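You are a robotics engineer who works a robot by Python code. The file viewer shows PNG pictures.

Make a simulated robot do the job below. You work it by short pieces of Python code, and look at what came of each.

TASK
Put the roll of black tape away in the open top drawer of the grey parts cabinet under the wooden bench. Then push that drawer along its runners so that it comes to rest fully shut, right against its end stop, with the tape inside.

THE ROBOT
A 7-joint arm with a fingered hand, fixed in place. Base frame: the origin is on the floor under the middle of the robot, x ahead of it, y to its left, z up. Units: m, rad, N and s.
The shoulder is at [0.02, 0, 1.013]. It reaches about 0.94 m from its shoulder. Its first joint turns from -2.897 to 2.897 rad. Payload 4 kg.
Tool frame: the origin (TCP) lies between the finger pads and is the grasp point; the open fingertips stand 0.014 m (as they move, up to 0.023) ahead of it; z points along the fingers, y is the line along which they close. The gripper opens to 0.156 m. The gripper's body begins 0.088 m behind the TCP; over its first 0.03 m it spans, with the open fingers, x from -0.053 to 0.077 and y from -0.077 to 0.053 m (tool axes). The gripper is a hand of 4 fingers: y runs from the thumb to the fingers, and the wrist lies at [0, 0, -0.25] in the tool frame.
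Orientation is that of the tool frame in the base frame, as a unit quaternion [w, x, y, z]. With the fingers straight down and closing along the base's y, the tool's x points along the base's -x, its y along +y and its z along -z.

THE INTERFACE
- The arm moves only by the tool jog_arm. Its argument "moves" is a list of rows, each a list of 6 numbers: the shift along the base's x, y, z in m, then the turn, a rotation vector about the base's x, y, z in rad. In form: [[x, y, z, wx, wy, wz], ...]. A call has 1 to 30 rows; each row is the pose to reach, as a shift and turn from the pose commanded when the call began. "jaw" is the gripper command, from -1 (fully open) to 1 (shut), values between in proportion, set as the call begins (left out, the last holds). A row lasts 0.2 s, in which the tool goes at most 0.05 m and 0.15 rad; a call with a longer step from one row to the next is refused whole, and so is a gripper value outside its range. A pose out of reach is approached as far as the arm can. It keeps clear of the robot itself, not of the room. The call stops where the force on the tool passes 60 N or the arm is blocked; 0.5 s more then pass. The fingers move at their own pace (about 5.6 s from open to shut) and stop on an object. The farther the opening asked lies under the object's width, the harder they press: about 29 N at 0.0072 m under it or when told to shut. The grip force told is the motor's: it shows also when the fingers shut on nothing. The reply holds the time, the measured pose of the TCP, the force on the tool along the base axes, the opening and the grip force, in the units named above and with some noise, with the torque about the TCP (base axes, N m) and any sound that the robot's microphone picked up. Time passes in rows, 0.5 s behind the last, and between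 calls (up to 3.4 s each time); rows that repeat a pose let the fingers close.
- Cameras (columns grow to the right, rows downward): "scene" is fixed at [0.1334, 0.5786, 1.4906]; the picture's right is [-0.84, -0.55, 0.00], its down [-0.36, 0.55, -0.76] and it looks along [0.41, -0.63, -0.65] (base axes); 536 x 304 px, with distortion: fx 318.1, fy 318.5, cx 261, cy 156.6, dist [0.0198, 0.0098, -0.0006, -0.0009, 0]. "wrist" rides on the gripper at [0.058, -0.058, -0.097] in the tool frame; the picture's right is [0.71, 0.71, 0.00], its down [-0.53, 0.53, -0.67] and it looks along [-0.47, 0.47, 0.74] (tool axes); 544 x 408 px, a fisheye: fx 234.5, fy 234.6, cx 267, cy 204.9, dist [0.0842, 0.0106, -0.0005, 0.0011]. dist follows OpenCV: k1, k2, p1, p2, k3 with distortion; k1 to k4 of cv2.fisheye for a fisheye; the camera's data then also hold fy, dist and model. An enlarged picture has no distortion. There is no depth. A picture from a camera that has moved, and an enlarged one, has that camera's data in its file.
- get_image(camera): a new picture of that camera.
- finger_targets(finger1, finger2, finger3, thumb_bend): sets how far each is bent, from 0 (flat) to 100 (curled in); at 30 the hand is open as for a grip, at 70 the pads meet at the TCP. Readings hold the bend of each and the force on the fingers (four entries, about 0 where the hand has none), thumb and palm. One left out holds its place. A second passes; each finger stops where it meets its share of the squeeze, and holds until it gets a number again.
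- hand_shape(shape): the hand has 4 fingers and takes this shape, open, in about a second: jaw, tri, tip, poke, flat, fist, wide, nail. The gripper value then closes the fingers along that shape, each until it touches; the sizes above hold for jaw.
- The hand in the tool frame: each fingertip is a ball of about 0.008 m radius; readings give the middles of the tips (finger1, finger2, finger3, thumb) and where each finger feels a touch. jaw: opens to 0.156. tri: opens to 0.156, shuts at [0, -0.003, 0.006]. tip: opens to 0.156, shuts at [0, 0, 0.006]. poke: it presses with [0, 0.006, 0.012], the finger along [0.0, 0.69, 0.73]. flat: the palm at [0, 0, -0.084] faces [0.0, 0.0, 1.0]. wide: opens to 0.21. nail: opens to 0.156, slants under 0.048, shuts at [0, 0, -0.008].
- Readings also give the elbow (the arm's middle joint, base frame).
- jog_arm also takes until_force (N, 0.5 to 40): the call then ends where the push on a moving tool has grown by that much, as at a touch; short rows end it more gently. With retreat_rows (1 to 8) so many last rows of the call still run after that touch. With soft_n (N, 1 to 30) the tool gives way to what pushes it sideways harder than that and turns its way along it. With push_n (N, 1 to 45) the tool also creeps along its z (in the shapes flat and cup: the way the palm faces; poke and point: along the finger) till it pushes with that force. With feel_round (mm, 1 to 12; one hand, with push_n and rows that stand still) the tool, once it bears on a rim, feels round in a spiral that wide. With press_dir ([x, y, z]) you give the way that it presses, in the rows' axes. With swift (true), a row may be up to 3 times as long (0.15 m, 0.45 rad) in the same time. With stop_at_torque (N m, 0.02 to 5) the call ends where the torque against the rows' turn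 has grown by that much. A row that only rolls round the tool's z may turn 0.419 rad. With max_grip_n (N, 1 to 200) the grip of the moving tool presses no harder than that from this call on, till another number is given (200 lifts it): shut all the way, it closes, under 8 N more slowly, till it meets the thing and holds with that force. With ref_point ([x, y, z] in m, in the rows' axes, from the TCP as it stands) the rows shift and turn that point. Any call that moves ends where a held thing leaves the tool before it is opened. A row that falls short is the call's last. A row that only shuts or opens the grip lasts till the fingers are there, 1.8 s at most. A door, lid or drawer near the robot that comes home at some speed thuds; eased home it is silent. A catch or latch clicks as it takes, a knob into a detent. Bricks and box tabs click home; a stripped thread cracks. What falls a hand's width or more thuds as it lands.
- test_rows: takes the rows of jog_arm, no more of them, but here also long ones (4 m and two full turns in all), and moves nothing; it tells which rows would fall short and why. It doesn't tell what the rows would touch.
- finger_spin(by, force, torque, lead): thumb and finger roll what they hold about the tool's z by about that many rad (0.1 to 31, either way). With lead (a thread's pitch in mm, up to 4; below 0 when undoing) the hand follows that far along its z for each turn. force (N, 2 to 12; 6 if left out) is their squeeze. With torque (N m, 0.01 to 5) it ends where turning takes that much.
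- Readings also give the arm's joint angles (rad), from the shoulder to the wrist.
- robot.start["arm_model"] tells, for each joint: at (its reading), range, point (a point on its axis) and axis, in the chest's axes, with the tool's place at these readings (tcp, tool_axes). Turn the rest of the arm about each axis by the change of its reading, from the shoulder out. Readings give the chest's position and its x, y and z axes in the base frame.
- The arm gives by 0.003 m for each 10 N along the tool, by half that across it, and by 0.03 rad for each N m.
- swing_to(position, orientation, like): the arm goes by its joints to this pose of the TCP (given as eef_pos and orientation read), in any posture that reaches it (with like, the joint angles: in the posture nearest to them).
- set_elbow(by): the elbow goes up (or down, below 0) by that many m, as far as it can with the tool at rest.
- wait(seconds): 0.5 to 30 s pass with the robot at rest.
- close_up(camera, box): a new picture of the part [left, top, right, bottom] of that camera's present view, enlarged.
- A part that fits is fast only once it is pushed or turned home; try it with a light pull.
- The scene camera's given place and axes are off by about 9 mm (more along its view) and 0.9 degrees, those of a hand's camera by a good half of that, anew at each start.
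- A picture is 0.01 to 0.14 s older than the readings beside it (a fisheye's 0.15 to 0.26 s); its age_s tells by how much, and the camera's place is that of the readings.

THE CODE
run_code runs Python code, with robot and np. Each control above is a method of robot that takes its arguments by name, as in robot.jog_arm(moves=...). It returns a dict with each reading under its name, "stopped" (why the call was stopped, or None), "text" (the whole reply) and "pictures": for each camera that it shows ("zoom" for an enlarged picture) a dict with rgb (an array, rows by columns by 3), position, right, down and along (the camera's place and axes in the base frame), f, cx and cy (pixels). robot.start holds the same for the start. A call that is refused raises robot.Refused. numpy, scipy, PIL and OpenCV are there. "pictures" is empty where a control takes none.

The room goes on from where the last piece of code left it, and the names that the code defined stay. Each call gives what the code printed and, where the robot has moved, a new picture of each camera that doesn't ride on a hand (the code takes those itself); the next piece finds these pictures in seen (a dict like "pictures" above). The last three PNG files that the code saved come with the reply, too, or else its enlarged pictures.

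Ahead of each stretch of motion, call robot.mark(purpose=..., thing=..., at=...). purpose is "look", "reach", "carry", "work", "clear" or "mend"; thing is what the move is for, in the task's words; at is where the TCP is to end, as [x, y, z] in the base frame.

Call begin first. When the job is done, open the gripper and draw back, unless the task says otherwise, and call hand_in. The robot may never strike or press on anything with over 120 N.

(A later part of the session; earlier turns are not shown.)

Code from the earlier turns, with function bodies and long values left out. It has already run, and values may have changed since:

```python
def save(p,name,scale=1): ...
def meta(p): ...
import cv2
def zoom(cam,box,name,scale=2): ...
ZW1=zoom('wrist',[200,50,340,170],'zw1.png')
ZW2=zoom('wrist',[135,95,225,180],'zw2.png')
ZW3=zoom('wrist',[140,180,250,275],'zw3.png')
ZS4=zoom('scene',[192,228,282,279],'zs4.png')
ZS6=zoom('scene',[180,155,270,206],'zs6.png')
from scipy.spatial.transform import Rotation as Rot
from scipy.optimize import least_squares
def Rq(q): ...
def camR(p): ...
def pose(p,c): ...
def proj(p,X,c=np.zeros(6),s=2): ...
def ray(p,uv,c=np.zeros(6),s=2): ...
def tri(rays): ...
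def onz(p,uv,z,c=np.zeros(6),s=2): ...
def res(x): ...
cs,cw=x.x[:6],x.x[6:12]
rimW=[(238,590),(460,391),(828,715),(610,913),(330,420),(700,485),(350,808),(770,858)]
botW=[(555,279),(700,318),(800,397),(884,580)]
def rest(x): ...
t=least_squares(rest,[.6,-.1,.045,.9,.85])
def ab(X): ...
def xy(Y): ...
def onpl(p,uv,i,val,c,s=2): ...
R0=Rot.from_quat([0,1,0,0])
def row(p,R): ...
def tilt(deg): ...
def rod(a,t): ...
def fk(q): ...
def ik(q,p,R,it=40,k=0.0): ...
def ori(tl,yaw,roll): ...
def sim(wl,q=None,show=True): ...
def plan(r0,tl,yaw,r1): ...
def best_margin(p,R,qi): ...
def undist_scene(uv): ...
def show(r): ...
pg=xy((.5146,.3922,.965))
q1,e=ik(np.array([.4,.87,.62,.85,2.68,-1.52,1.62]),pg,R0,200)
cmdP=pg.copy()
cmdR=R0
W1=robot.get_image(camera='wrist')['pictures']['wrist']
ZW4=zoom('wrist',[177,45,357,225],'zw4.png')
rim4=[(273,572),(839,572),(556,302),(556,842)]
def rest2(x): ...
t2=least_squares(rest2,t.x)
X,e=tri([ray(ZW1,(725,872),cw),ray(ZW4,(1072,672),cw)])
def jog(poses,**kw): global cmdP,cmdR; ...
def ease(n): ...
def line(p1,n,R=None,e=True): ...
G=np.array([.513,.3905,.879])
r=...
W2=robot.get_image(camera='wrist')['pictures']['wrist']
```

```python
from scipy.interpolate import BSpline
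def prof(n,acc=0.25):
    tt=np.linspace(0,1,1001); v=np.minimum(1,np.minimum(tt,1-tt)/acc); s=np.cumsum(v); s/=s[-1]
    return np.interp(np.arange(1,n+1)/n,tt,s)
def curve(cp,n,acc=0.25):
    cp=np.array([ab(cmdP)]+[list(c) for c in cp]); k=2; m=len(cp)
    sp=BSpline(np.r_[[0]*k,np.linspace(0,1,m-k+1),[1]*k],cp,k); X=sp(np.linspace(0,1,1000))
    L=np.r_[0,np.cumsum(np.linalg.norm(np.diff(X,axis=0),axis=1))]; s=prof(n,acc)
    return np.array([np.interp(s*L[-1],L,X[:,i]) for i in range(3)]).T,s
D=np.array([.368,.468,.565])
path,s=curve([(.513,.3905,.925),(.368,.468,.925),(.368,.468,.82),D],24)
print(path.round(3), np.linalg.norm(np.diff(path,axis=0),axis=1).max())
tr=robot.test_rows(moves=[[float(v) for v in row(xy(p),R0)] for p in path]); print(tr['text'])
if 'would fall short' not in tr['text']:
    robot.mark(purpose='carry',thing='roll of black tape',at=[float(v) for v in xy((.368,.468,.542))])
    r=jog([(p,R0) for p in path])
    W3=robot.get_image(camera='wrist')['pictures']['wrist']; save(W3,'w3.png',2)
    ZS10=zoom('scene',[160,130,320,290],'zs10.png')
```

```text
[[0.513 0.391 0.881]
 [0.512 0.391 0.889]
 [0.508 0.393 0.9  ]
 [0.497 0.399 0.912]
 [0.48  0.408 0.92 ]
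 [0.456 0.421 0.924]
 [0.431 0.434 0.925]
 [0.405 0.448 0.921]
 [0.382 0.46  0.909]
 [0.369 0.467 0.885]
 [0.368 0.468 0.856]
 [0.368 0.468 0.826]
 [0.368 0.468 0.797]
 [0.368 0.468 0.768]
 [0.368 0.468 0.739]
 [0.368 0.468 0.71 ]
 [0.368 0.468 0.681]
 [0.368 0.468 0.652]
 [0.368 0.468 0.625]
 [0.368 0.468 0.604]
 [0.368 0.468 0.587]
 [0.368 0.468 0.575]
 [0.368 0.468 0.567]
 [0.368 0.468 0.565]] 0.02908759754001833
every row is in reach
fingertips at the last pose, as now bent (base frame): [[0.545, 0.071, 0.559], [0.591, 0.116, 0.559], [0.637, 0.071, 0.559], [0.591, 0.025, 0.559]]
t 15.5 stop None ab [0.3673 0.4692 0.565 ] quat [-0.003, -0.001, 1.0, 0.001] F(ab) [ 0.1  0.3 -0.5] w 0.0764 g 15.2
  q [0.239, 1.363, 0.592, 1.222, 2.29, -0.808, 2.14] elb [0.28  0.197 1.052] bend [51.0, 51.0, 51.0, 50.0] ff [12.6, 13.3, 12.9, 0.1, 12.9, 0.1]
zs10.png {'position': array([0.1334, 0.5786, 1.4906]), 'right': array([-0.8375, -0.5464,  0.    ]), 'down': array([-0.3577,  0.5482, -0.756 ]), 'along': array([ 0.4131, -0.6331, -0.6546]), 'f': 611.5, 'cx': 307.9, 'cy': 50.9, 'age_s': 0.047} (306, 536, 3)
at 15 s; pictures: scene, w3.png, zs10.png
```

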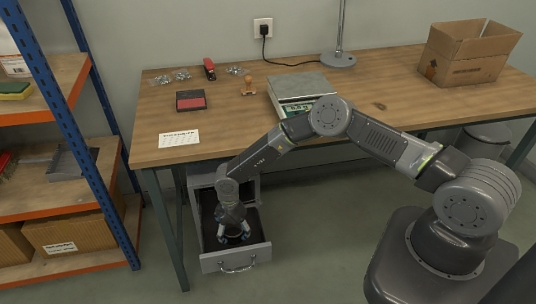

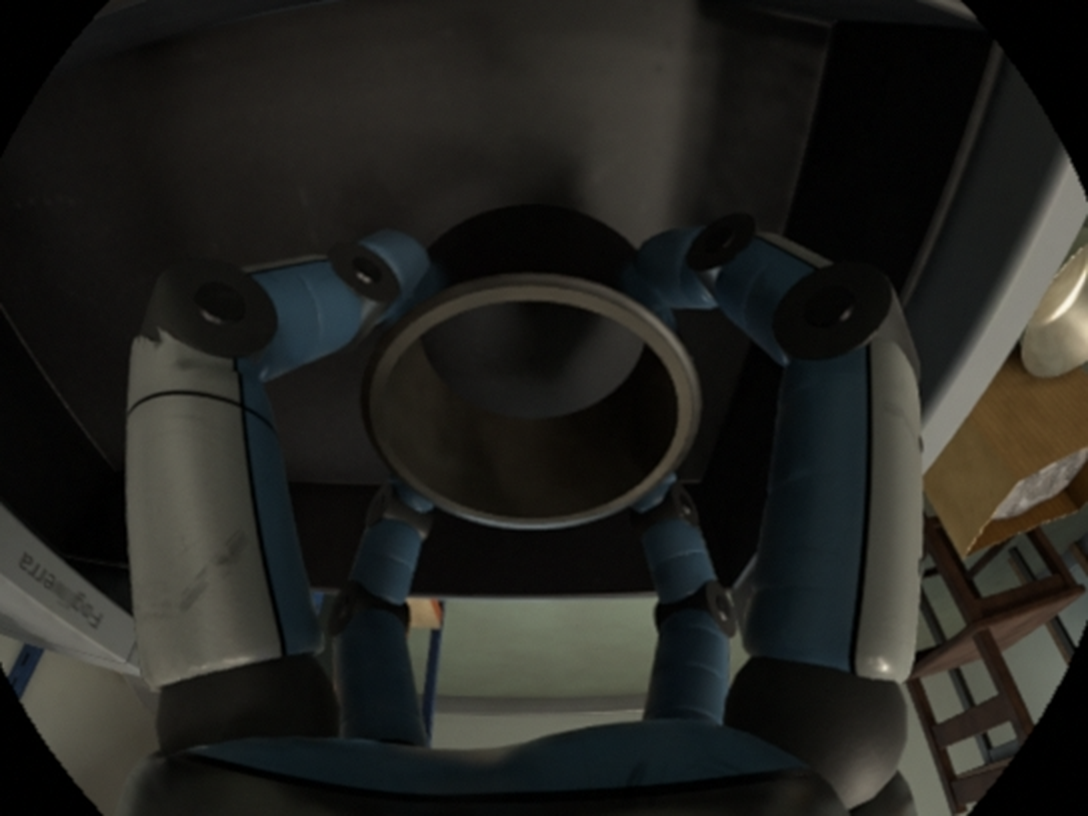

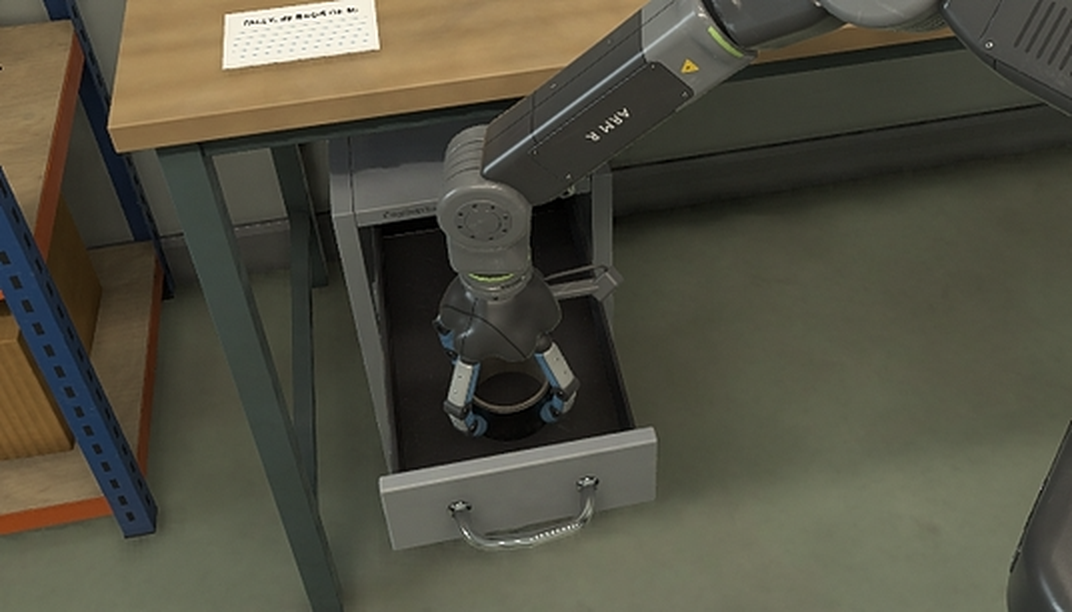

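```python
def fish(p,uv,s=2):
    u=(np.array(uv,float)+.5)/s-.5
    K=np.array([[p['f'],0,p['cx']],[0,p['fy'],p['cy']],[0,0,1]]); n=cv2.fisheye.undistortPoints(np.array([[u]]),K,np.array(p['dist']))[0,0]
    return (n*p['f']+[p['cx'],p['cy']]+.5)*s-.5
X,e=tri([ray(ZW1,(710,806),cw),ray(ZW4,(1029,609),cw),ray(W3,fish(W3,(703,481)),cw)]); print('floor corner',ab(X),e)
robot.mark(purpose='carry',thing='roll of black tape',at=[float(v) for v in xy((.368,.468,.542))])
r=jog(line((.368,.468,.529),12,e=False),until_force=2.5)
W4=robot.get_image(camera='wrist')['pictures']['wrist']; save(W4,'w4.png',2)
```

```text
floor corner [0.2825 0.5664 0.5153] [0.0006142806382627053, 0.0007109754810291874, 0.0003628711216953764]
clock: 17.8
eef_pos: [0.5917, 0.0708, 0.5441]
orientation: [-0.003, -0.001, 1.0, 0.0]
ft_force: [1.1, 0.4, 0.7]
torque: [-0.08, 0.0, 0.02]
gripper_width: 0.076
grasp_force: 14.9
shape: jaw
bend: [51.0, 51.0, 51.0, 50.0]
finger forces: [12.6, 13.8, 13.8, 0.1, 13.5, 0.0]
fingertips: [[0.046, 0.0005, 0.0069], [-0.0008, 0.0462, 0.0062], [-0.046, -0.0001, 0.0057], [0.0002, -0.0455, 0.0064]]
touch: [[0.041, -0.0004, 0.0069], [-0.0005, 0.0406, 0.0063], [-0.0405, -0.0004, 0.0059], [-0.0002, -0.0404, 0.0063]]
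joint angles: [0.225, 1.415, 0.579, 1.173, 2.281, -0.794, 2.131]
elbow: [0.3406, -0.0529, 1.0341]
joints allow a turn about the tool's z of: [1.047, -5.236]
chest position: [0.0008, 0.0005, 1.0137]
chest axes: [[1.0, 0.0, 0.0], [0.0, 1.0, 0.0], [0.0, 0.0, 1.0]]
stopped in row 9: the force on the tool changed by as much as was asked; the commanded pose now lies on the row's line, as far along as the tool got
t 17.8 stop stopped in row 9: the force on the tool changed by as much as was asked; the commanded pose now lies on the row's line, as far along as the tool got ab [0.3683 0.4685 0.5441] quat [-0.003, -0.001, 1.0, 0.0] F(ab) [0.5 1.1 0.7] w 0.076 g 14.9
  q [0.225, 1.415, 0.579, 1.173, 2.281, -0.794, 2.131] elb [0.278 0.203 1.034] bend [51.0, 51.0, 51.0, 50.0] ff [12.6, 13.8, 13.8, 0.1, 13.5, 0.0]
at 18 s; pictures: scene, w4.png
```

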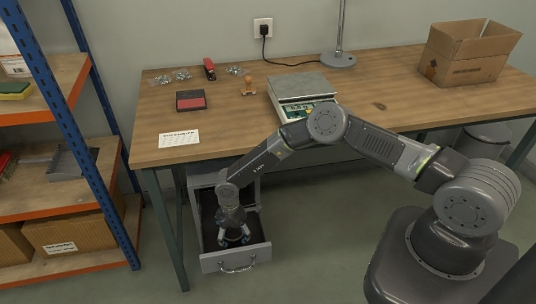

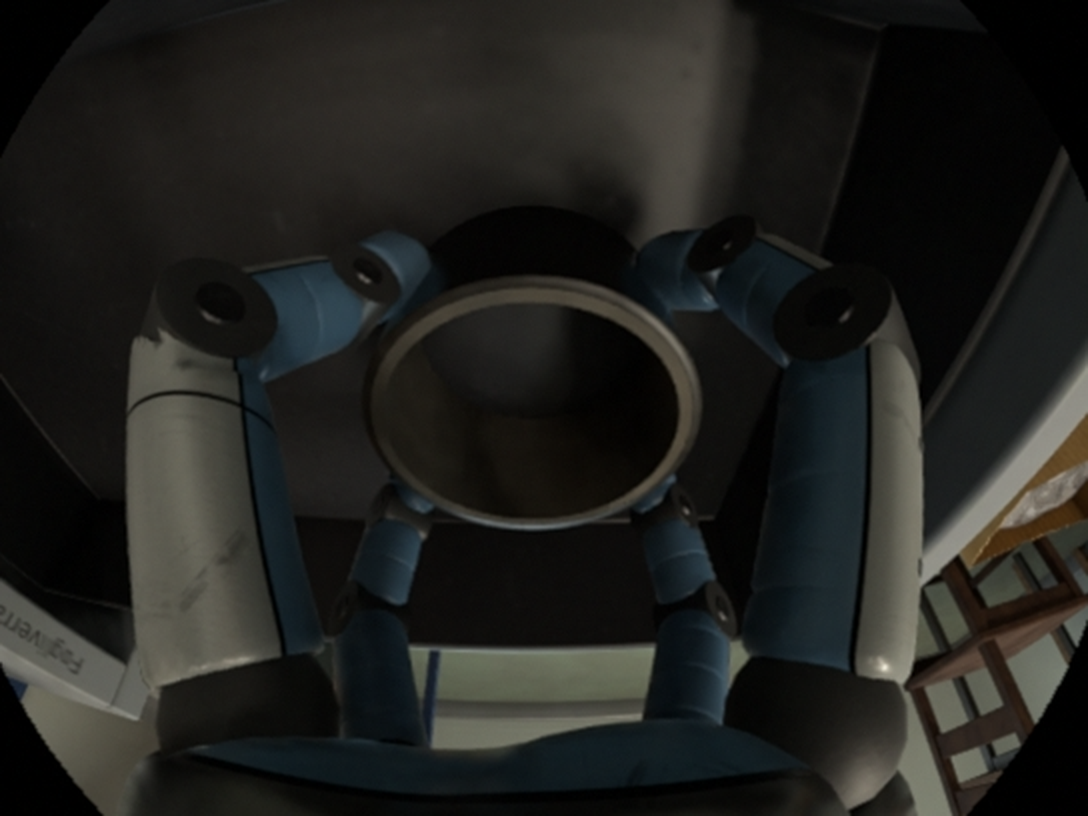

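```python
cmdR=R0; cmdP=xy((.368,.468,.544))
robot.mark(purpose='clear',thing='roll of black tape',at=[float(v) for v in xy((.365,.468,.62))])
r=jog([(ab(cmdP),R0)],jaw=-0.42,max_grip_n=200)
if r['gripper_width']>0.1:
    r=jog(line((.365,.468,.62),5))
print(r['fingertips'])
W5=robot.get_image(camera='wrist')['pictures']['wrist']; save(W5,'w5.png',2)
ZS11=zoom('scene',[185,180,285,275],'zs11.png')
```

```text
t 19.1 stop None ab [0.368  0.4685 0.5439] quat [-0.003, -0.001, 1.0, 0.001] F(ab) [ 0.1 -0.1 -0.3] w 0.1081 g 0.2
  q [0.227, 1.417, 0.581, 1.173, 2.281, -0.794, 2.129] elb [0.278 0.203 1.034] bend [42.0, 42.0, 42.0, 43.0] ff [0.1, 0.0, 0.1, 0.1, 0.0, 0.0]
t 20.6 stop None ab [0.3646 0.4688 0.6209] quat [-0.002, 0.0, 1.0, 0.0] F(ab) [-0.6  0.4 -0.2] w 0.1103 g 0.1
  q [0.272, 1.239, 0.628, 1.316, 2.314, -0.853, 2.152] elb [0.281 0.188 1.09 ] bend [42.0, 42.0, 42.0, 42.0] ff [0.1, 0.1, 0.0, 0.0, 0.0, 0.1]
[[0.0629, -0.0004, 0.0068], [-0.0006, 0.0642, 0.0067], [-0.0627, 0.0, 0.0055], [-0.0003, -0.0624, 0.0058]]
zs11.png {'position': array([0.1334, 0.5786, 1.4906]), 'right': array([-0.8375, -0.5464,  0.    ]), 'down': array([-0.3577,  0.5482, -0.756 ]), 'along': array([ 0.4131, -0.6331, -0.6546]), 'f': 1028.8, 'cx': 351.7, 'cy': -75.5, 'age_s': 0.047} (306, 536, 3)
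at 21 s; pictures: scene, w5.png, zs11.png
```

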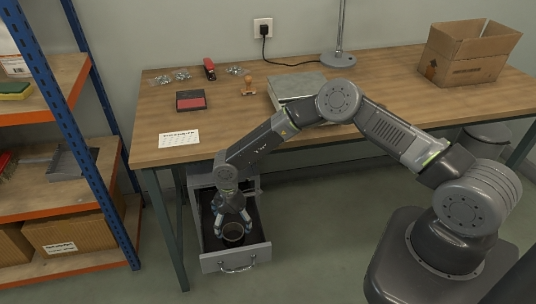

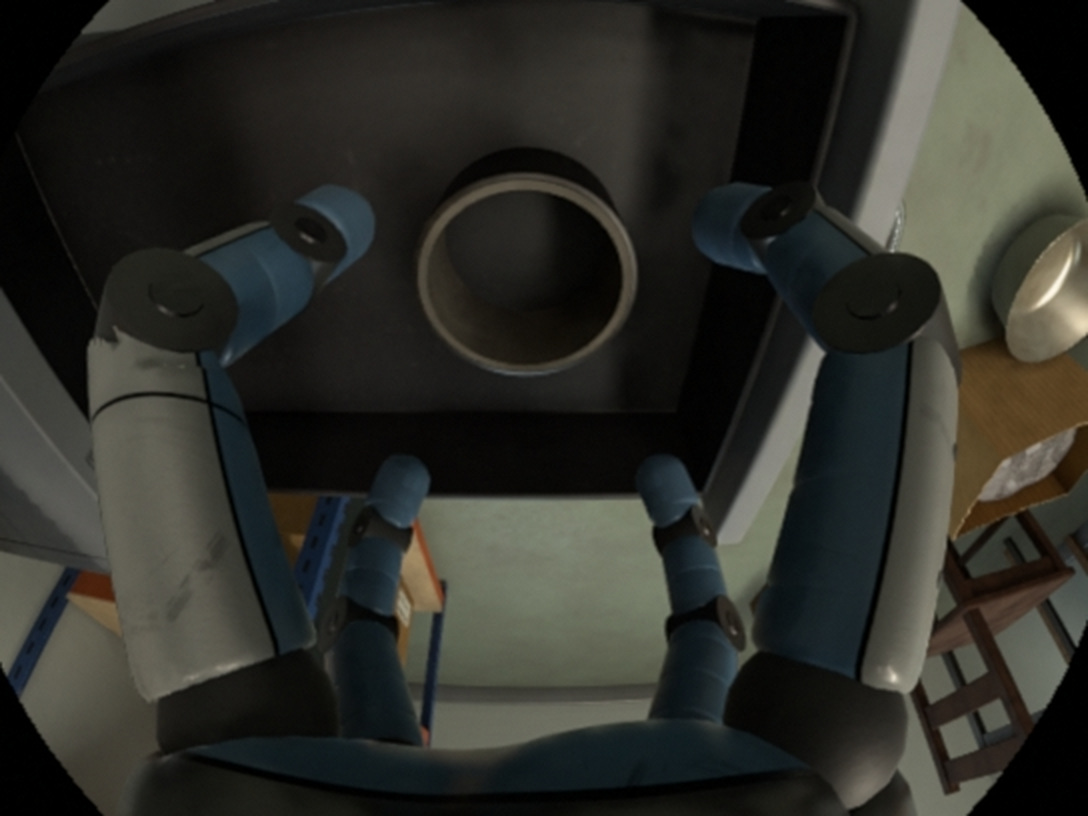

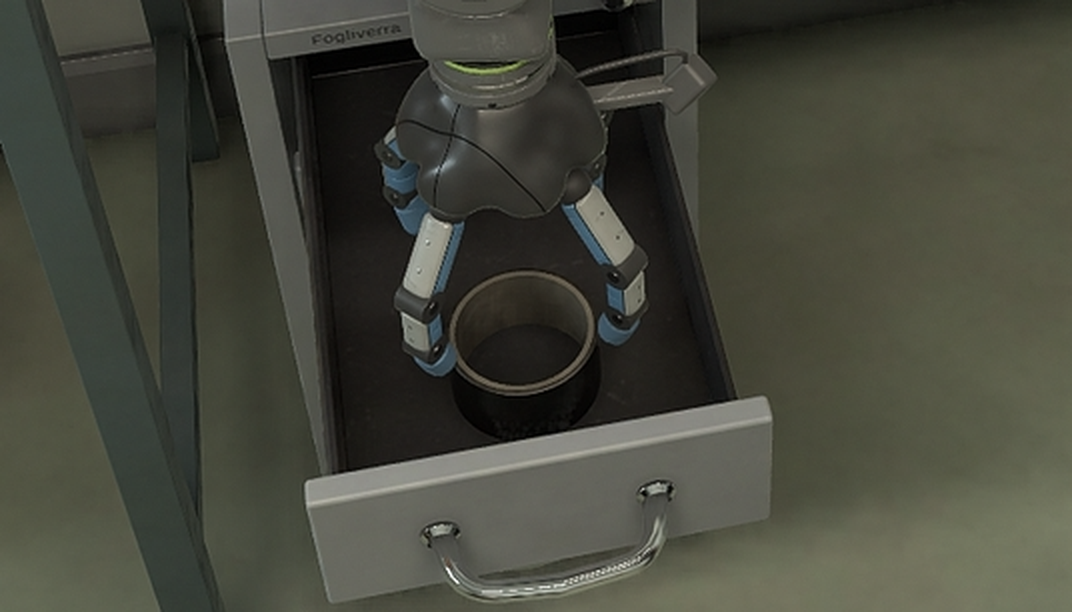

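```python
X,e=tri([ray(ZW1,(770,924),cw),ray(W5,fish(W5,(739,543)),cw)]); print('front top left',ab(X),e)
X,e=tri([ray(ZW1,(770,924),cw),ray(W5,fish(W5,(739,543)),cw),ray(ZS4,(91,368),cs)]); print('front top left',ab(X),e)
X,e=tri([ray(W4,fish(W4,(138,719)),cw),ray(ZS6,(84,375),cs)]); print('cab top left',ab(X),e)
RP=ori(58,0,90)
sph=[]
for d in [(1,0),(0,1),(-1,0),(0,-1)]:
    for rr,zz,rad in [(.063,.006,.009),(.075,-.011,.01),(.075,-.043,.012),(.042,-.09,.015)]: sph.append((d[0]*rr,d[1]*rr,zz,rad))
sph+=[(.063,-.063,-.105,.025),(0,0,-.12,.055),(0,0,-.19,.045),(0,0,-.25,.064)]; sph=np.array(sph)
boxes={'front':((.262,.35,.5),(.283,.587,.6)),'handle':((.212,.405,.54),(.262,.535,.562)),'bench':((.459,-1,.818),(1.2,.76,.851)),'apron':((.478,-1,.785),(.52,.73,.82)),'cab':((.56,.328,0),(.95,.613,.62)),'wallL':((.28,.565,.5),(.62,.575,.582)),'wallR':((.28,.362,.5),(.62,.372,.582))}
def clear(poses):
    out={}
    for k,(lo,hi) in boxes.items():
        ds=[]
        for p,R in poses:
            C=np.array(p)+ab(R.apply(sph[:,:3])); ds.append((np.linalg.norm(np.maximum(0,np.maximum(lo-C,C-hi)),axis=1)-sph[:,3]).min())
        out[k]=(round(float(min(ds)),3),int(np.argmin(ds)))
    return out
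print('tips rel',ab(RP.apply(np.array(r['fingertips']))))
PRE=np.array([.185,.469,.552])
n=19
path,s=curve([(.345,.468,.675),(.185,.469,.69),PRE],n,acc=.2)
rv=(RP*R0.inv()).as_rotvec(); poses=[(p,Rot.from_rotvec(rv*si)*R0) for p,si in zip(path,s)]
print(path.round(3),np.diff(s).max()*np.linalg.norm(rv)); print(clear(poses))
push=[((a,.469,.548),RP) for a in (.22,.3,.38,.46,.52,.55)]
print(clear(push[:-1]))
print(robot.test_rows(moves=[[float(v) for v in row(xy(p),R)] for p,R in poses+push])['text'])
sim(poses[::3]+push,r['joint angles'])
```

```text
front top left [0.2634 0.5801 0.5985] [7.99422065568083e-05, 7.9942206556868e-05]
front top left [0.2603 0.5856 0.5926] [0.0025517422350205, 0.0023192085440373834, 0.0017364753136558547]
cab top left [0.5603 0.6103 0.6165] [0.002067527827329101, 0.0020675278273291128]
tips rel [[ 0.0295 -0.0442  0.0344]
 [-0.0186 -0.045  -0.0424]
 [-0.0188  0.0443 -0.0405]
 [ 0.0282  0.0443  0.0342]]
[[0.364 0.468 0.622]
 [0.361 0.468 0.63 ]
 [0.354 0.468 0.641]
 [0.342 0.468 0.654]
 [0.326 0.468 0.666]
 [0.308 0.468 0.674]
 [0.289 0.468 0.679]
 [0.269 0.468 0.682]
 [0.25  0.469 0.683]
 [0.231 0.469 0.677]
 [0.215 0.469 0.666]
 [0.203 0.469 0.65 ]
 [0.195 0.469 0.632]
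 [0.19  0.469 0.613]
 [0.187 0.469 0.593]
 [0.186 0.469 0.575]
 [0.185 0.469 0.562]
 [0.185 0.469 0.555]
 [0.185 0.469 0.552]] 0.11895108066052007
{'front': (0.028, 2), 'handle': (0.016, 18), 'bench': (0.035, 0), 'apron': (0.063, 0), 'cab': (0.133, 0), 'wallL': (0.053, 0), 'wallR': (0.052, 0)}
{'front': (-0.043, 2), 'handle': (-0.006, 1), 'bench': (0.114, 4), 'apron': (0.081, 4), 'cab': (0.002, 4), 'wallL': (0.031, 2), 'wallR': (0.032, 2)}
every row is in reach
fingertips at the last pose, as now bent (base frame): [[0.71, -0.11, 0.582], [0.677, -0.076, 0.506], [0.739, -0.013, 0.507], [0.772, -0.046, 0.582]]
[0.3641 0.468  0.6225] [ 0.27  1.23  0.63  1.33  2.31 -0.86  2.15] 0.0 elb [0.28 0.19 1.09] wr [0.36 0.47 0.87]
[0.342  0.4681 0.6542] [ 0.17  1.13  0.6   1.41  2.23 -0.93  2.15] 0.0 elb [0.25 0.21 1.12] wr [0.31 0.49 0.9 ]
[0.2888 0.4684 0.6789] [-0.01  1.03  0.55  1.54  2.09 -1.03  2.17] 0.0 elb [0.21 0.24 1.15] wr [0.21 0.52 0.91]
[0.2305 0.4687 0.6774] [-0.22  1.03  0.51  1.62  1.94 -1.13  2.19] 0.0 elb [0.16 0.27 1.15] wr [0.1  0.52 0.89]
[0.1952 0.4689 0.6319] [-0.42  1.18  0.42  1.6   1.77 -1.21  2.18] 0.0 elb [0.11 0.31 1.11] wr [0.02 0.51 0.81]
[0.1856 0.469  0.5753] [-0.58  1.36  0.32  1.51  1.6  -1.26  2.12] 0.0002 elb [0.07 0.34 1.05] wr [-0.02  0.48  0.72]
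[0.185 0.469 0.552] [-0.64  1.45  0.28  1.47  1.54 -1.27  2.08] 0.0001 elb [0.05 0.34 1.02] wr [-0.03  0.47  0.68]
[0.22  0.469 0.548] [-0.59  1.45  0.24  1.47  1.5  -1.22  2.07] 0.0 elb [0.07 0.34 1.02] wr [0.01 0.47 0.68]
[0.3   0.469 0.548] [-0.49  1.44  0.16  1.44  1.43 -1.12  2.03] 0.0 elb [0.11 0.33 1.02] wr [0.09 0.47 0.68]
[0.38  0.469 0.548] [-0.38  1.46  0.1   1.36  1.38 -1.01  1.96] 0.0 elb [0.14 0.32 1.01] wr [0.17 0.47 0.68]
[0.46  0.469 0.548] [-0.28  1.5   0.05  1.21  1.35 -0.9   1.85] 0.0 elb [0.17 0.3  1.  ] wr [0.25 0.47 0.68]
[0.52  0.469 0.548] [-0.2   1.57  0.03  1.05  1.36 -0.82  1.73] 0.0 elb [0.19 0.29 0.98] wr [0.31 0.47 0.68]
[0.55  0.469 0.548] [-0.15  1.61  0.03  0.94  1.39 -0.79  1.65] 0.0 elb [0.2  0.28 0.96] wr [0.34 0.47 0.68]
at 21 s; pictures: scene
```

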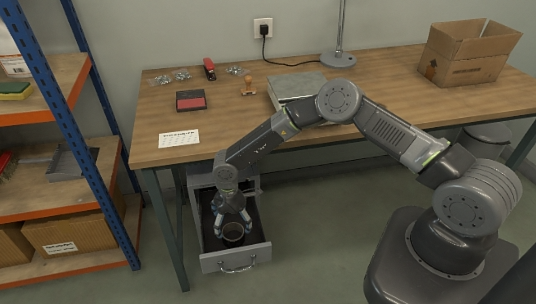

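```python
robot.mark(purpose='reach',thing='top drawer of the grey parts cabinet',at=[float(v) for v in xy(PRE)])
r=jog(poses)
W6=robot.get_image(camera='wrist')['pictures']['wrist']; save(W6,'w6.png',2)
ZW6=zoom('wrist',[125,10,410,260],'zw6.png')
ZS12=zoom('scene',[170,160,330,304],'zs12.png')
```

```text
t 24.7 stop None ab [0.1833 0.4694 0.5524] quat [0.001, -0.617, 0.62, -0.485] F(ab) [0.1 0.1 0.5] w 0.1104 g 0.1
  q [-0.644, 1.447, 0.271, 1.47, 1.546, -1.265, 2.089] elb [0.05  0.343 1.018] bend [42.0, 42.0, 42.0, 42.0] ff [0.1, 0.0, 0.1, 0.0, 0.0, 0.0]
zw6.png {'position': array([0.4346, 0.2285, 0.6715]), 'right': array([-0.7077, -0.7065, -0.0037]), 'down': array([-0.6786,  0.6813, -0.2744]), 'along': array([ 0.1964, -0.1917, -0.9616]), 'f': 330.2, 'cx': 270.7, 'cy': 414.5, 'age_s': 0.195} (544, 544, 3)
zs12.png {'position': array([0.1334, 0.5786, 1.4906]), 'right': array([-0.8375, -0.5464,  0.    ]), 'down': array([-0.3577,  0.5482, -0.756 ]), 'along': array([ 0.4131, -0.6331, -0.6546]), 'f': 680.4, 'cx': 291.3, 'cy': -7.4, 'age_s': 0.03} (306, 536, 3)
at 25 s; pictures: scene, w6.png, zw6.png, zs12.png
```

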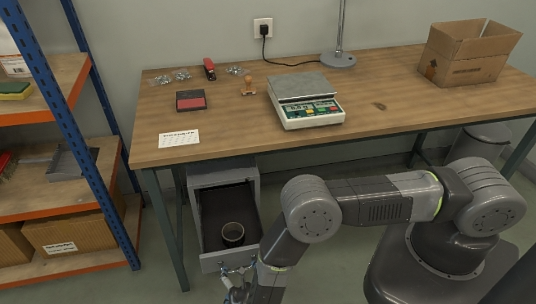

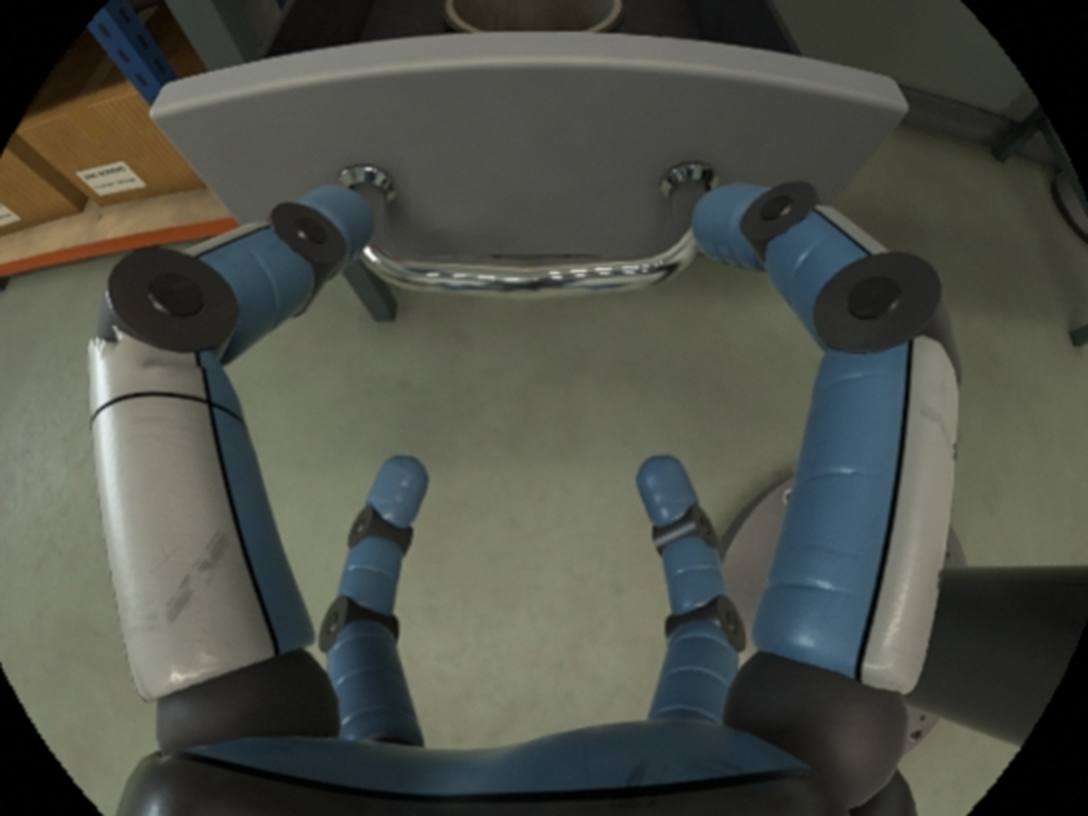

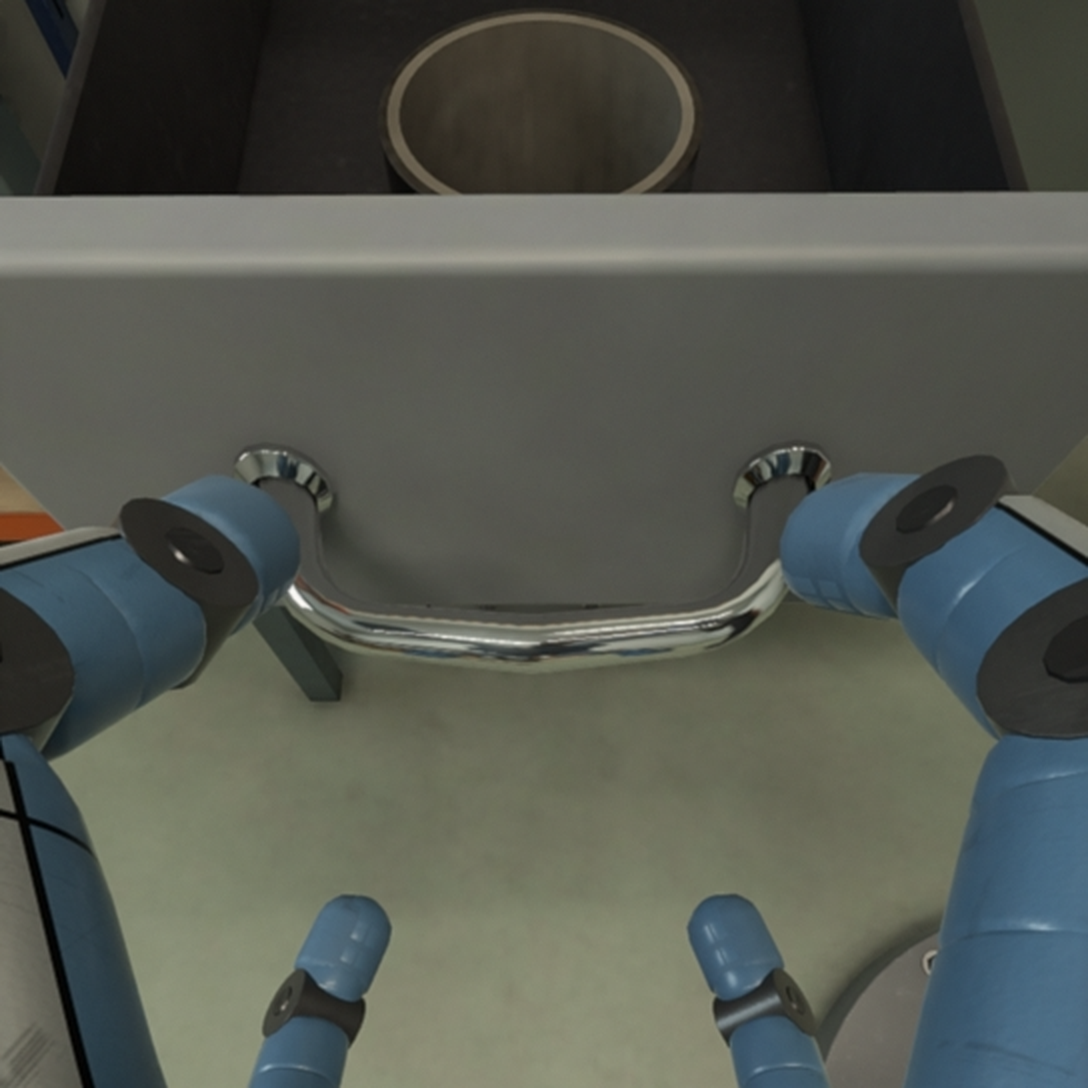

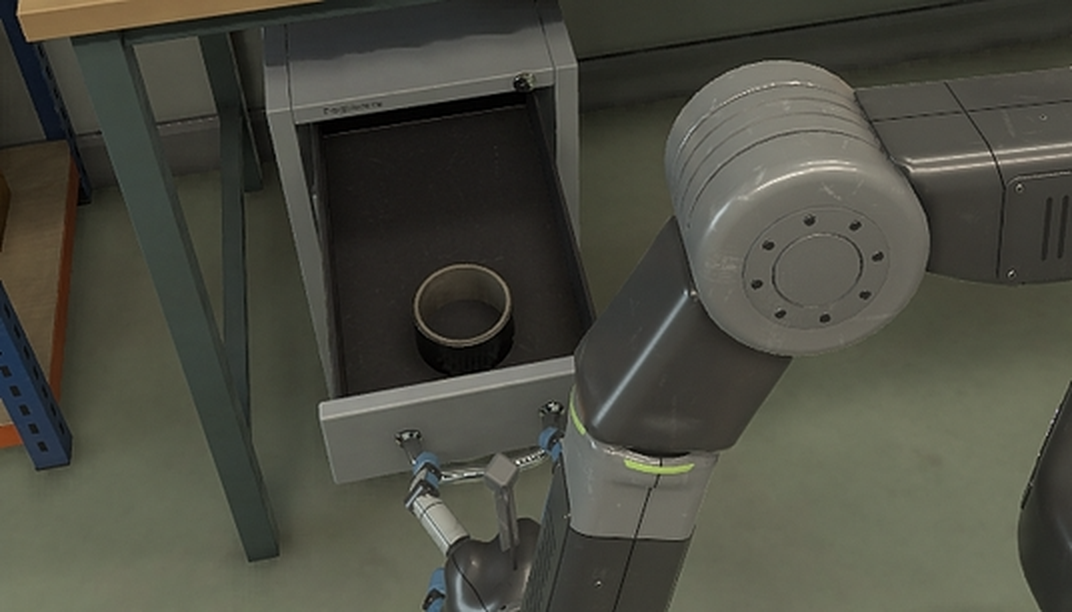

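```python
X,e=tri([ray(ZW1,(770,924),cw),ray(W5,fish(W5,(739,543)),cw),ray(W6,fish(W6,(150,114)),cw)]); print('front top left',ab(X),e)
X,e=tri([ray(ZW1,(839,322),cw),ray(W6,fish(W6,(908,107)),cw),ray(ZS4,(948,205),cs)]); print('front top right',ab(X),e)
for a in (.261,.264):
    print('top edge',onpl(ZW6,(540,262),0,a,cw),'bottom',onpl(ZW6,(540,604),0,a,cw),'flange top',onpl(ZW6,(272,444),0,a,cw),onpl(ZW6,(795,443),0,a,cw))
print('handle',onpl(ZW6,(535,642),2,.553,cw))
print('tips',ab(np.array(r['eef_pos'])+Rq(r['orientation']).apply(r['fingertips'])))
```

```text
front top left [0.2611 0.5846 0.5943] [0.002269101887029564, 0.0013764216479207891, 0.0013751417253020913]
front top right [0.2628 0.3542 0.5909] [0.0006305840409591917, 0.0016960233653671938, 0.0017248791701966538]
top edge [0.261  0.4697 0.5931] bottom [0.261  0.4702 0.5024] flange top [0.261  0.5261 0.5586] [0.261  0.4165 0.5583]
top edge [0.264  0.4697 0.5911] bottom [0.264  0.4703 0.498 ] flange top [0.264  0.5275 0.5557] [0.264  0.4151 0.5555]
handle [0.2174 0.4709 0.553 ]
tips [[0.2126 0.425  0.5866]
 [0.1646 0.4246 0.5098]
 [0.1646 0.5139 0.5121]
 [0.2116 0.5135 0.5867]]
at 25 s; pictures: none, as the robot has not moved
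```

```python
robot.mark(purpose='work',thing='top drawer of the grey parts cabinet',at=[float(v) for v in xy((.525,.47,.542))])
steps=np.array([.004,.007,.007,.007,.006,.006,.006,.008,.011]+[.014]*14+[.012,.009,.006,.004])
aa=.185+np.cumsum(steps); print(aa[-1],len(aa))
r=jog([((a,.47,float(np.interp(a,[.185,.212],[.552,.542]))),RP) for a in aa]); print(r['text'])
W7=robot.get_image(camera='wrist')['pictures']['wrist']; save(W7,'w7.png',2)
ZS13=zoom('scene',[170,150,290,250],'zs13.png')
```

```text
0.47400000000000014 27
t 30.5 stop None ab [0.474  0.471  0.5414] quat [-0.001, 0.618, -0.618, 0.486] F(ab) [-2.8 -0.4  1.8] w 0.1103 g 0.1
  q [-0.262, 1.543, 0.042, 1.148, 1.353, -0.888, 1.824] elb [0.178 0.298 0.986] bend [42.0, 42.0, 42.0, 42.0] ff [0.9, 0.0, 0.0, 0.1, 2.0, 0.1]
clock: 30.5
eef_pos: [0.6682, -0.0021, 0.5414]
orientation: [-0.001, 0.618, -0.618, 0.486]
ft_force: [-2.2, 1.7, 1.8]
torque: [-0.09, -0.14, 0.06]
gripper_width: 0.1103
grasp_force: 0.1
shape: jaw
bend: [42.0, 42.0, 42.0, 42.0]
finger forces: [0.9, 0.0, 0.0, 0.1, 2.0, 0.1]
fingertips: [[0.0628, 0.0006, 0.0056], [-0.0006, 0.0642, 0.0067], [-0.0627, 0.0, 0.0055], [-0.0003, -0.0624, 0.0058]]
touch: [[0.0658, -0.0052, 0.0148], -, -, [0.0046, -0.0687, 0.0138]]
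joint angles: [-0.262, 1.543, 0.042, 1.148, 1.353, -0.888, 1.824]
elbow: [0.3365, 0.0852, 0.9861]
joints allow a turn about the tool's z of: [1.222, -4.712]
chest position: [0.0007, 0.0005, 1.0137]
chest axes: [[1.0, 0.0, 0.0001], [0.0, 1.0, 0.0], [-0.0001, 0.0, 1.0]]
zs13.png {'position': array([0.1334, 0.5786, 1.4906]), 'right': array([-0.8375, -0.5464,  0.    ]), 'down': array([-0.3577,  0.5482, -0.756 ]), 'along': array([ 0.4131, -0.6331, -0.6546]), 'f': 976.8, 'cx': 362.7, 'cy': 20.2, 'age_s': 0.043} (306, 536, 3)
at 31 s; pictures: scene, w7.png, zs13.png
```

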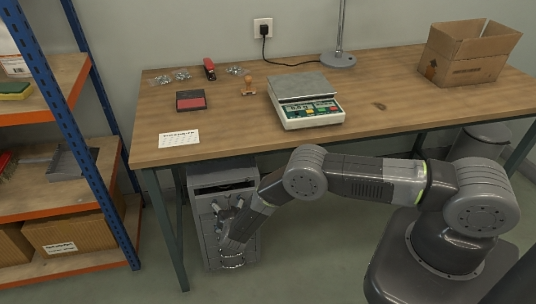

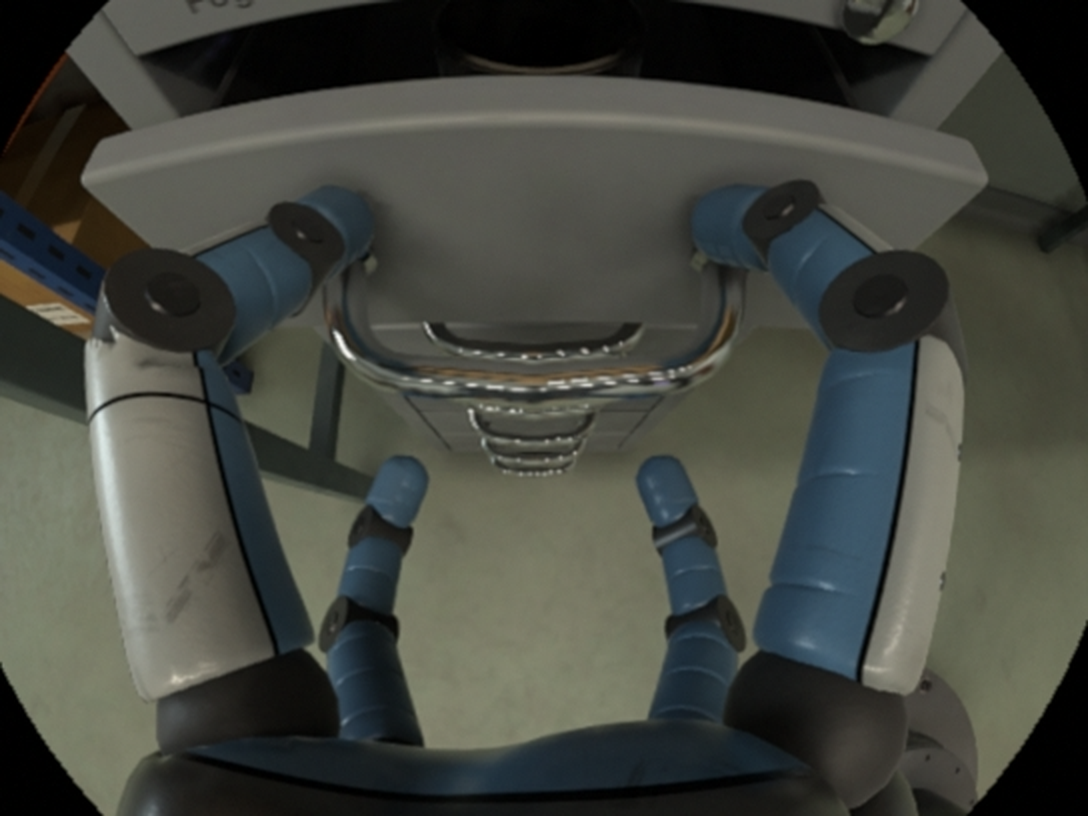

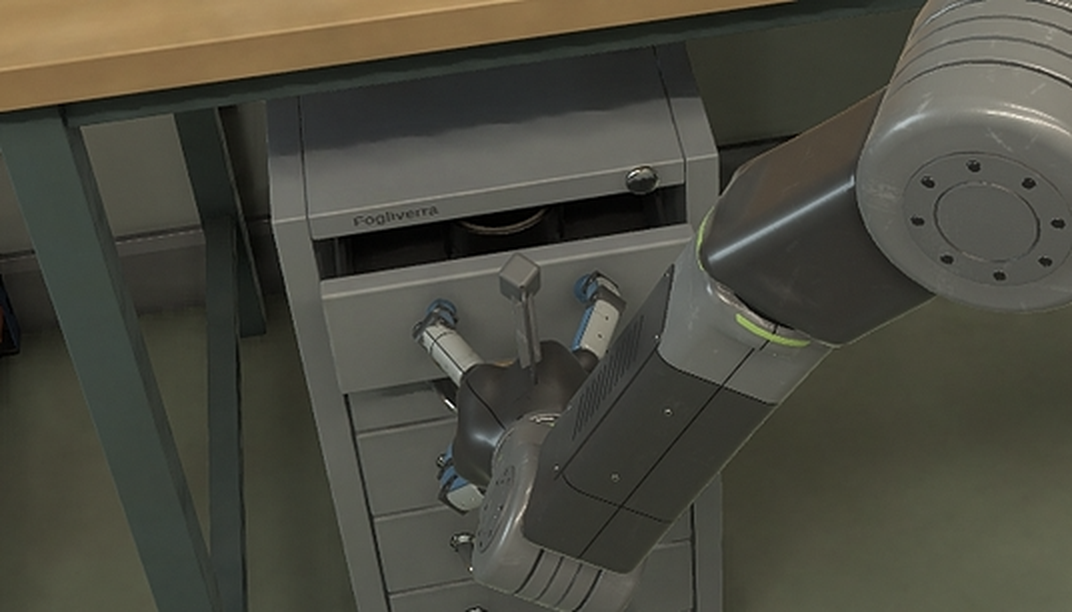

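```python
aa=np.r_[.474+.005*np.arange(1,9),.514+.0025*np.arange(1,10)]
r=jog([((a,.47,.542),RP) for a in aa],until_force=9)
if r['stopped'] is None: print(r['text'])
W8=robot.get_image(camera='wrist')['pictures']['wrist']; save(W8,'w8.png',2)
ZS14=zoom('scene',[180,160,270,211],'zs14.png')
```

```text
clock: 34.0
eef_pos: [0.7004, -0.0356, 0.5413]
orientation: [0.003, -0.617, 0.617, -0.489]
ft_force: [-1.5, 1.4, 0.4]
torque: [-0.05, -0.05, -0.03]
gripper_width: 0.1109
grasp_force: 0.1
shape: jaw
bend: [42.0, 42.0, 42.0, 42.0]
finger forces: [1.3, 0.0, 0.1, 0.0, 1.3, 0.0]
fingertips: [[0.0628, 0.0006, 0.0056], [-0.0006, 0.0642, 0.0067], [-0.0627, 0.0, 0.0055], [0.0003, -0.0635, 0.0059]]
touch: [[0.0658, -0.0045, 0.0148], -, -, [0.0061, -0.0694, 0.0137]]
joint angles: [-0.195, 1.599, 0.03, 1.012, 1.354, -0.831, 1.735]
elbow: [0.3391, 0.0663, 0.9698]
joints allow a turn about the tool's z of: [1.396, -4.712]
chest position: [0.0008, 0.0005, 1.0137]
chest axes: [[1.0, 0.0, 0.0], [0.0, 1.0, 0.0], [0.0, 0.0, 1.0]]
heard: click
stopped in row 14: the force on the tool changed by as much as was asked; the commanded pose now lies on the row's line, as far along as the tool got
t 34.0 stop stopped in row 14: the force on the tool changed by as much as was asked; the commanded pose now lies on the row's line, as far along as the tool got ab [0.5204 0.4701 0.5413] quat [0.003, -0.617, 0.617, -0.489] F(ab) [-2.1 -0.1  0.4] w 0.1109 g 0.1
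  q [-0.195, 1.599, 0.03, 1.012, 1.354, -0.831, 1.735] elb [0.193 0.287 0.97 ] bend [42.0, 42.0, 42.0, 42.0] ff [1.3, 0.0, 0.1, 0.0, 1.3, 0.0]
zs14.png {'position': array([0.1334, 0.5786, 1.4906]), 'right': array([-0.8375, -0.5464,  0.    ]), 'down': array([-0.3577,  0.5482, -0.756 ]), 'along': array([ 0.4131, -0.6331, -0.6546]), 'f': 1898.6, 'cx': 482.4, 'cy': -19.2, 'age_s': 0.023} (306, 536, 3)
at 34 s; pictures: scene, w8.png, zs14.png
```

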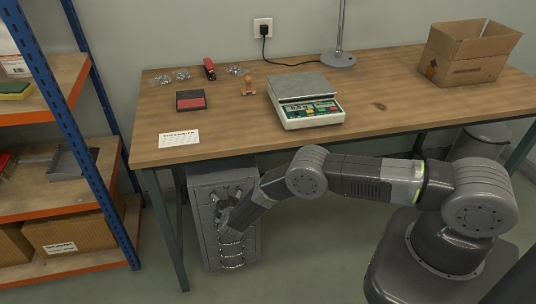

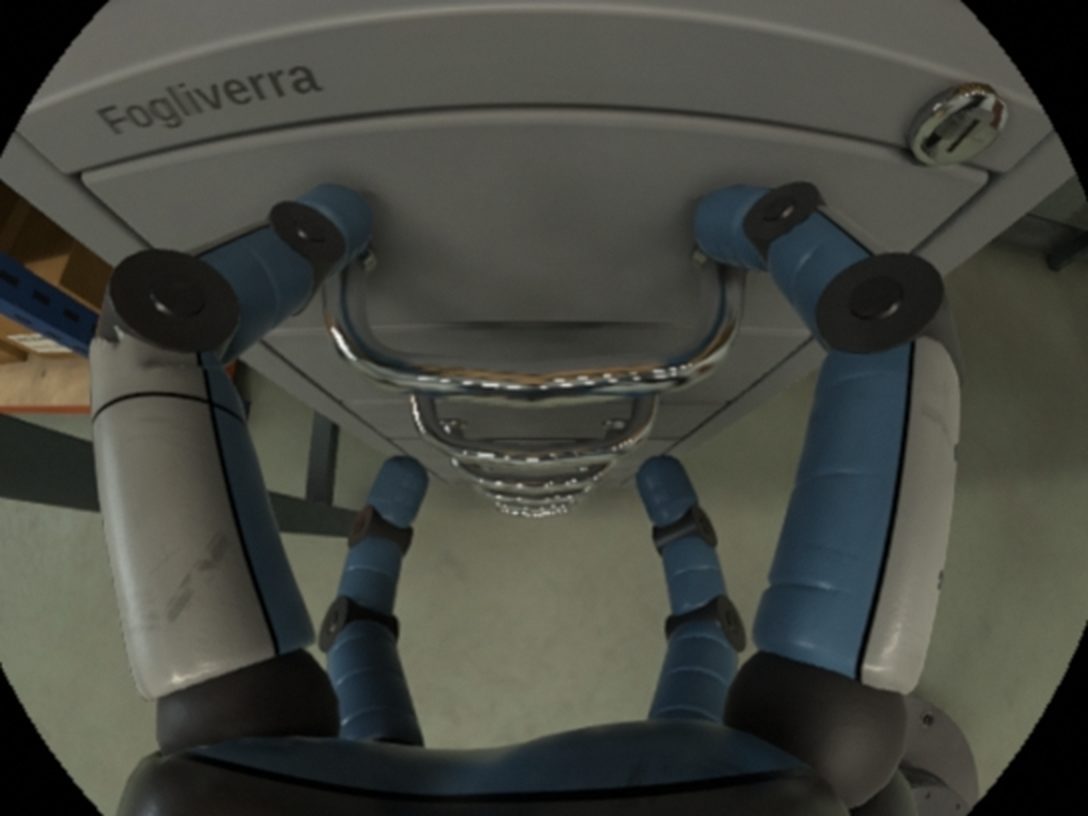

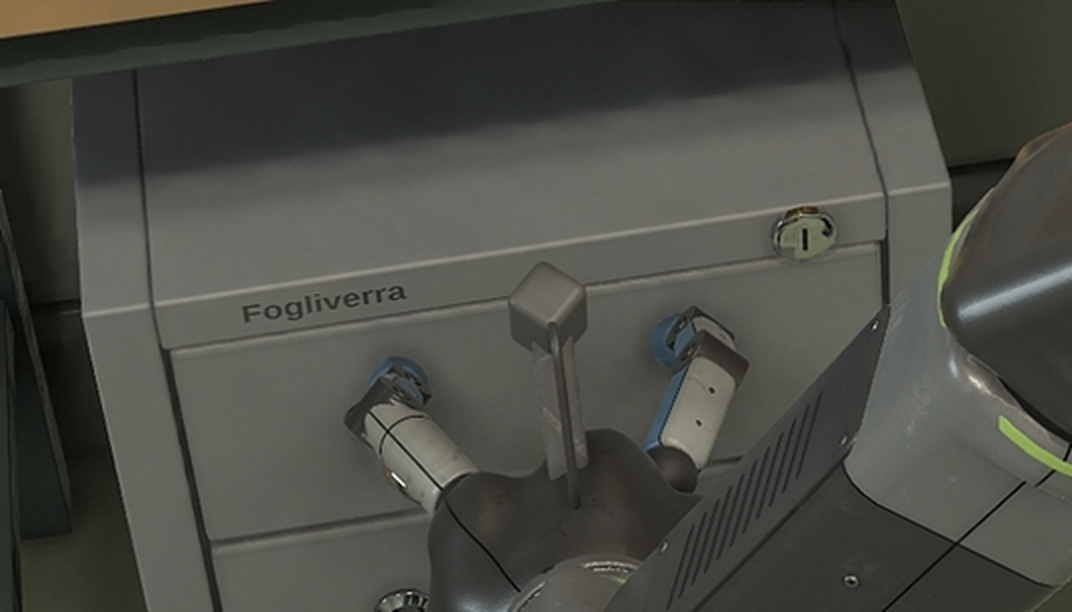

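```python
ZS15=zoom('scene',[185,180,235,230],'zs15.png')
ZW8=zoom('wrist',[15,55,95,135],'zw8.png',1.5)
ZW9=zoom('wrist',[190,130,345,230],'zw9.png',1.5)
```

```text
zs15.png {'position': array([0.1334, 0.5786, 1.4906]), 'right': array([-0.8375, -0.5464,  0.    ]), 'down': array([-0.3577,  0.5482, -0.756 ]), 'along': array([ 0.4131, -0.6331, -0.6546]), 'f': 1950.3, 'cx': 579.9, 'cy': -143.0, 'age_s': 0.023} (306, 536, 3)
zw8.png {'position': array([ 0.6715, -0.0088,  0.6605]), 'right': array([-0.7063, -0.7079, -0.0037]), 'down': array([-0.6778,  0.6776, -0.2855]), 'along': array([ 0.2046, -0.1991, -0.9584]), 'f': 618.3, 'cx': 1081.0, 'cy': 702.3, 'age_s': 0.188} (544, 544, 3)
zw9.png {'position': array([ 0.6715, -0.0088,  0.6605]), 'right': array([-0.7063, -0.7079, -0.0037]), 'down': array([-0.6778,  0.6776, -0.2855]), 'along': array([ 0.2046, -0.1991, -0.9584]), 'f': 780.0, 'cx': 269.8, 'cy': 360.3, 'age_s': 0.188} (544, 544, 3)
at 34 s; pictures: zs15.png, zw8.png, zw9.png
```

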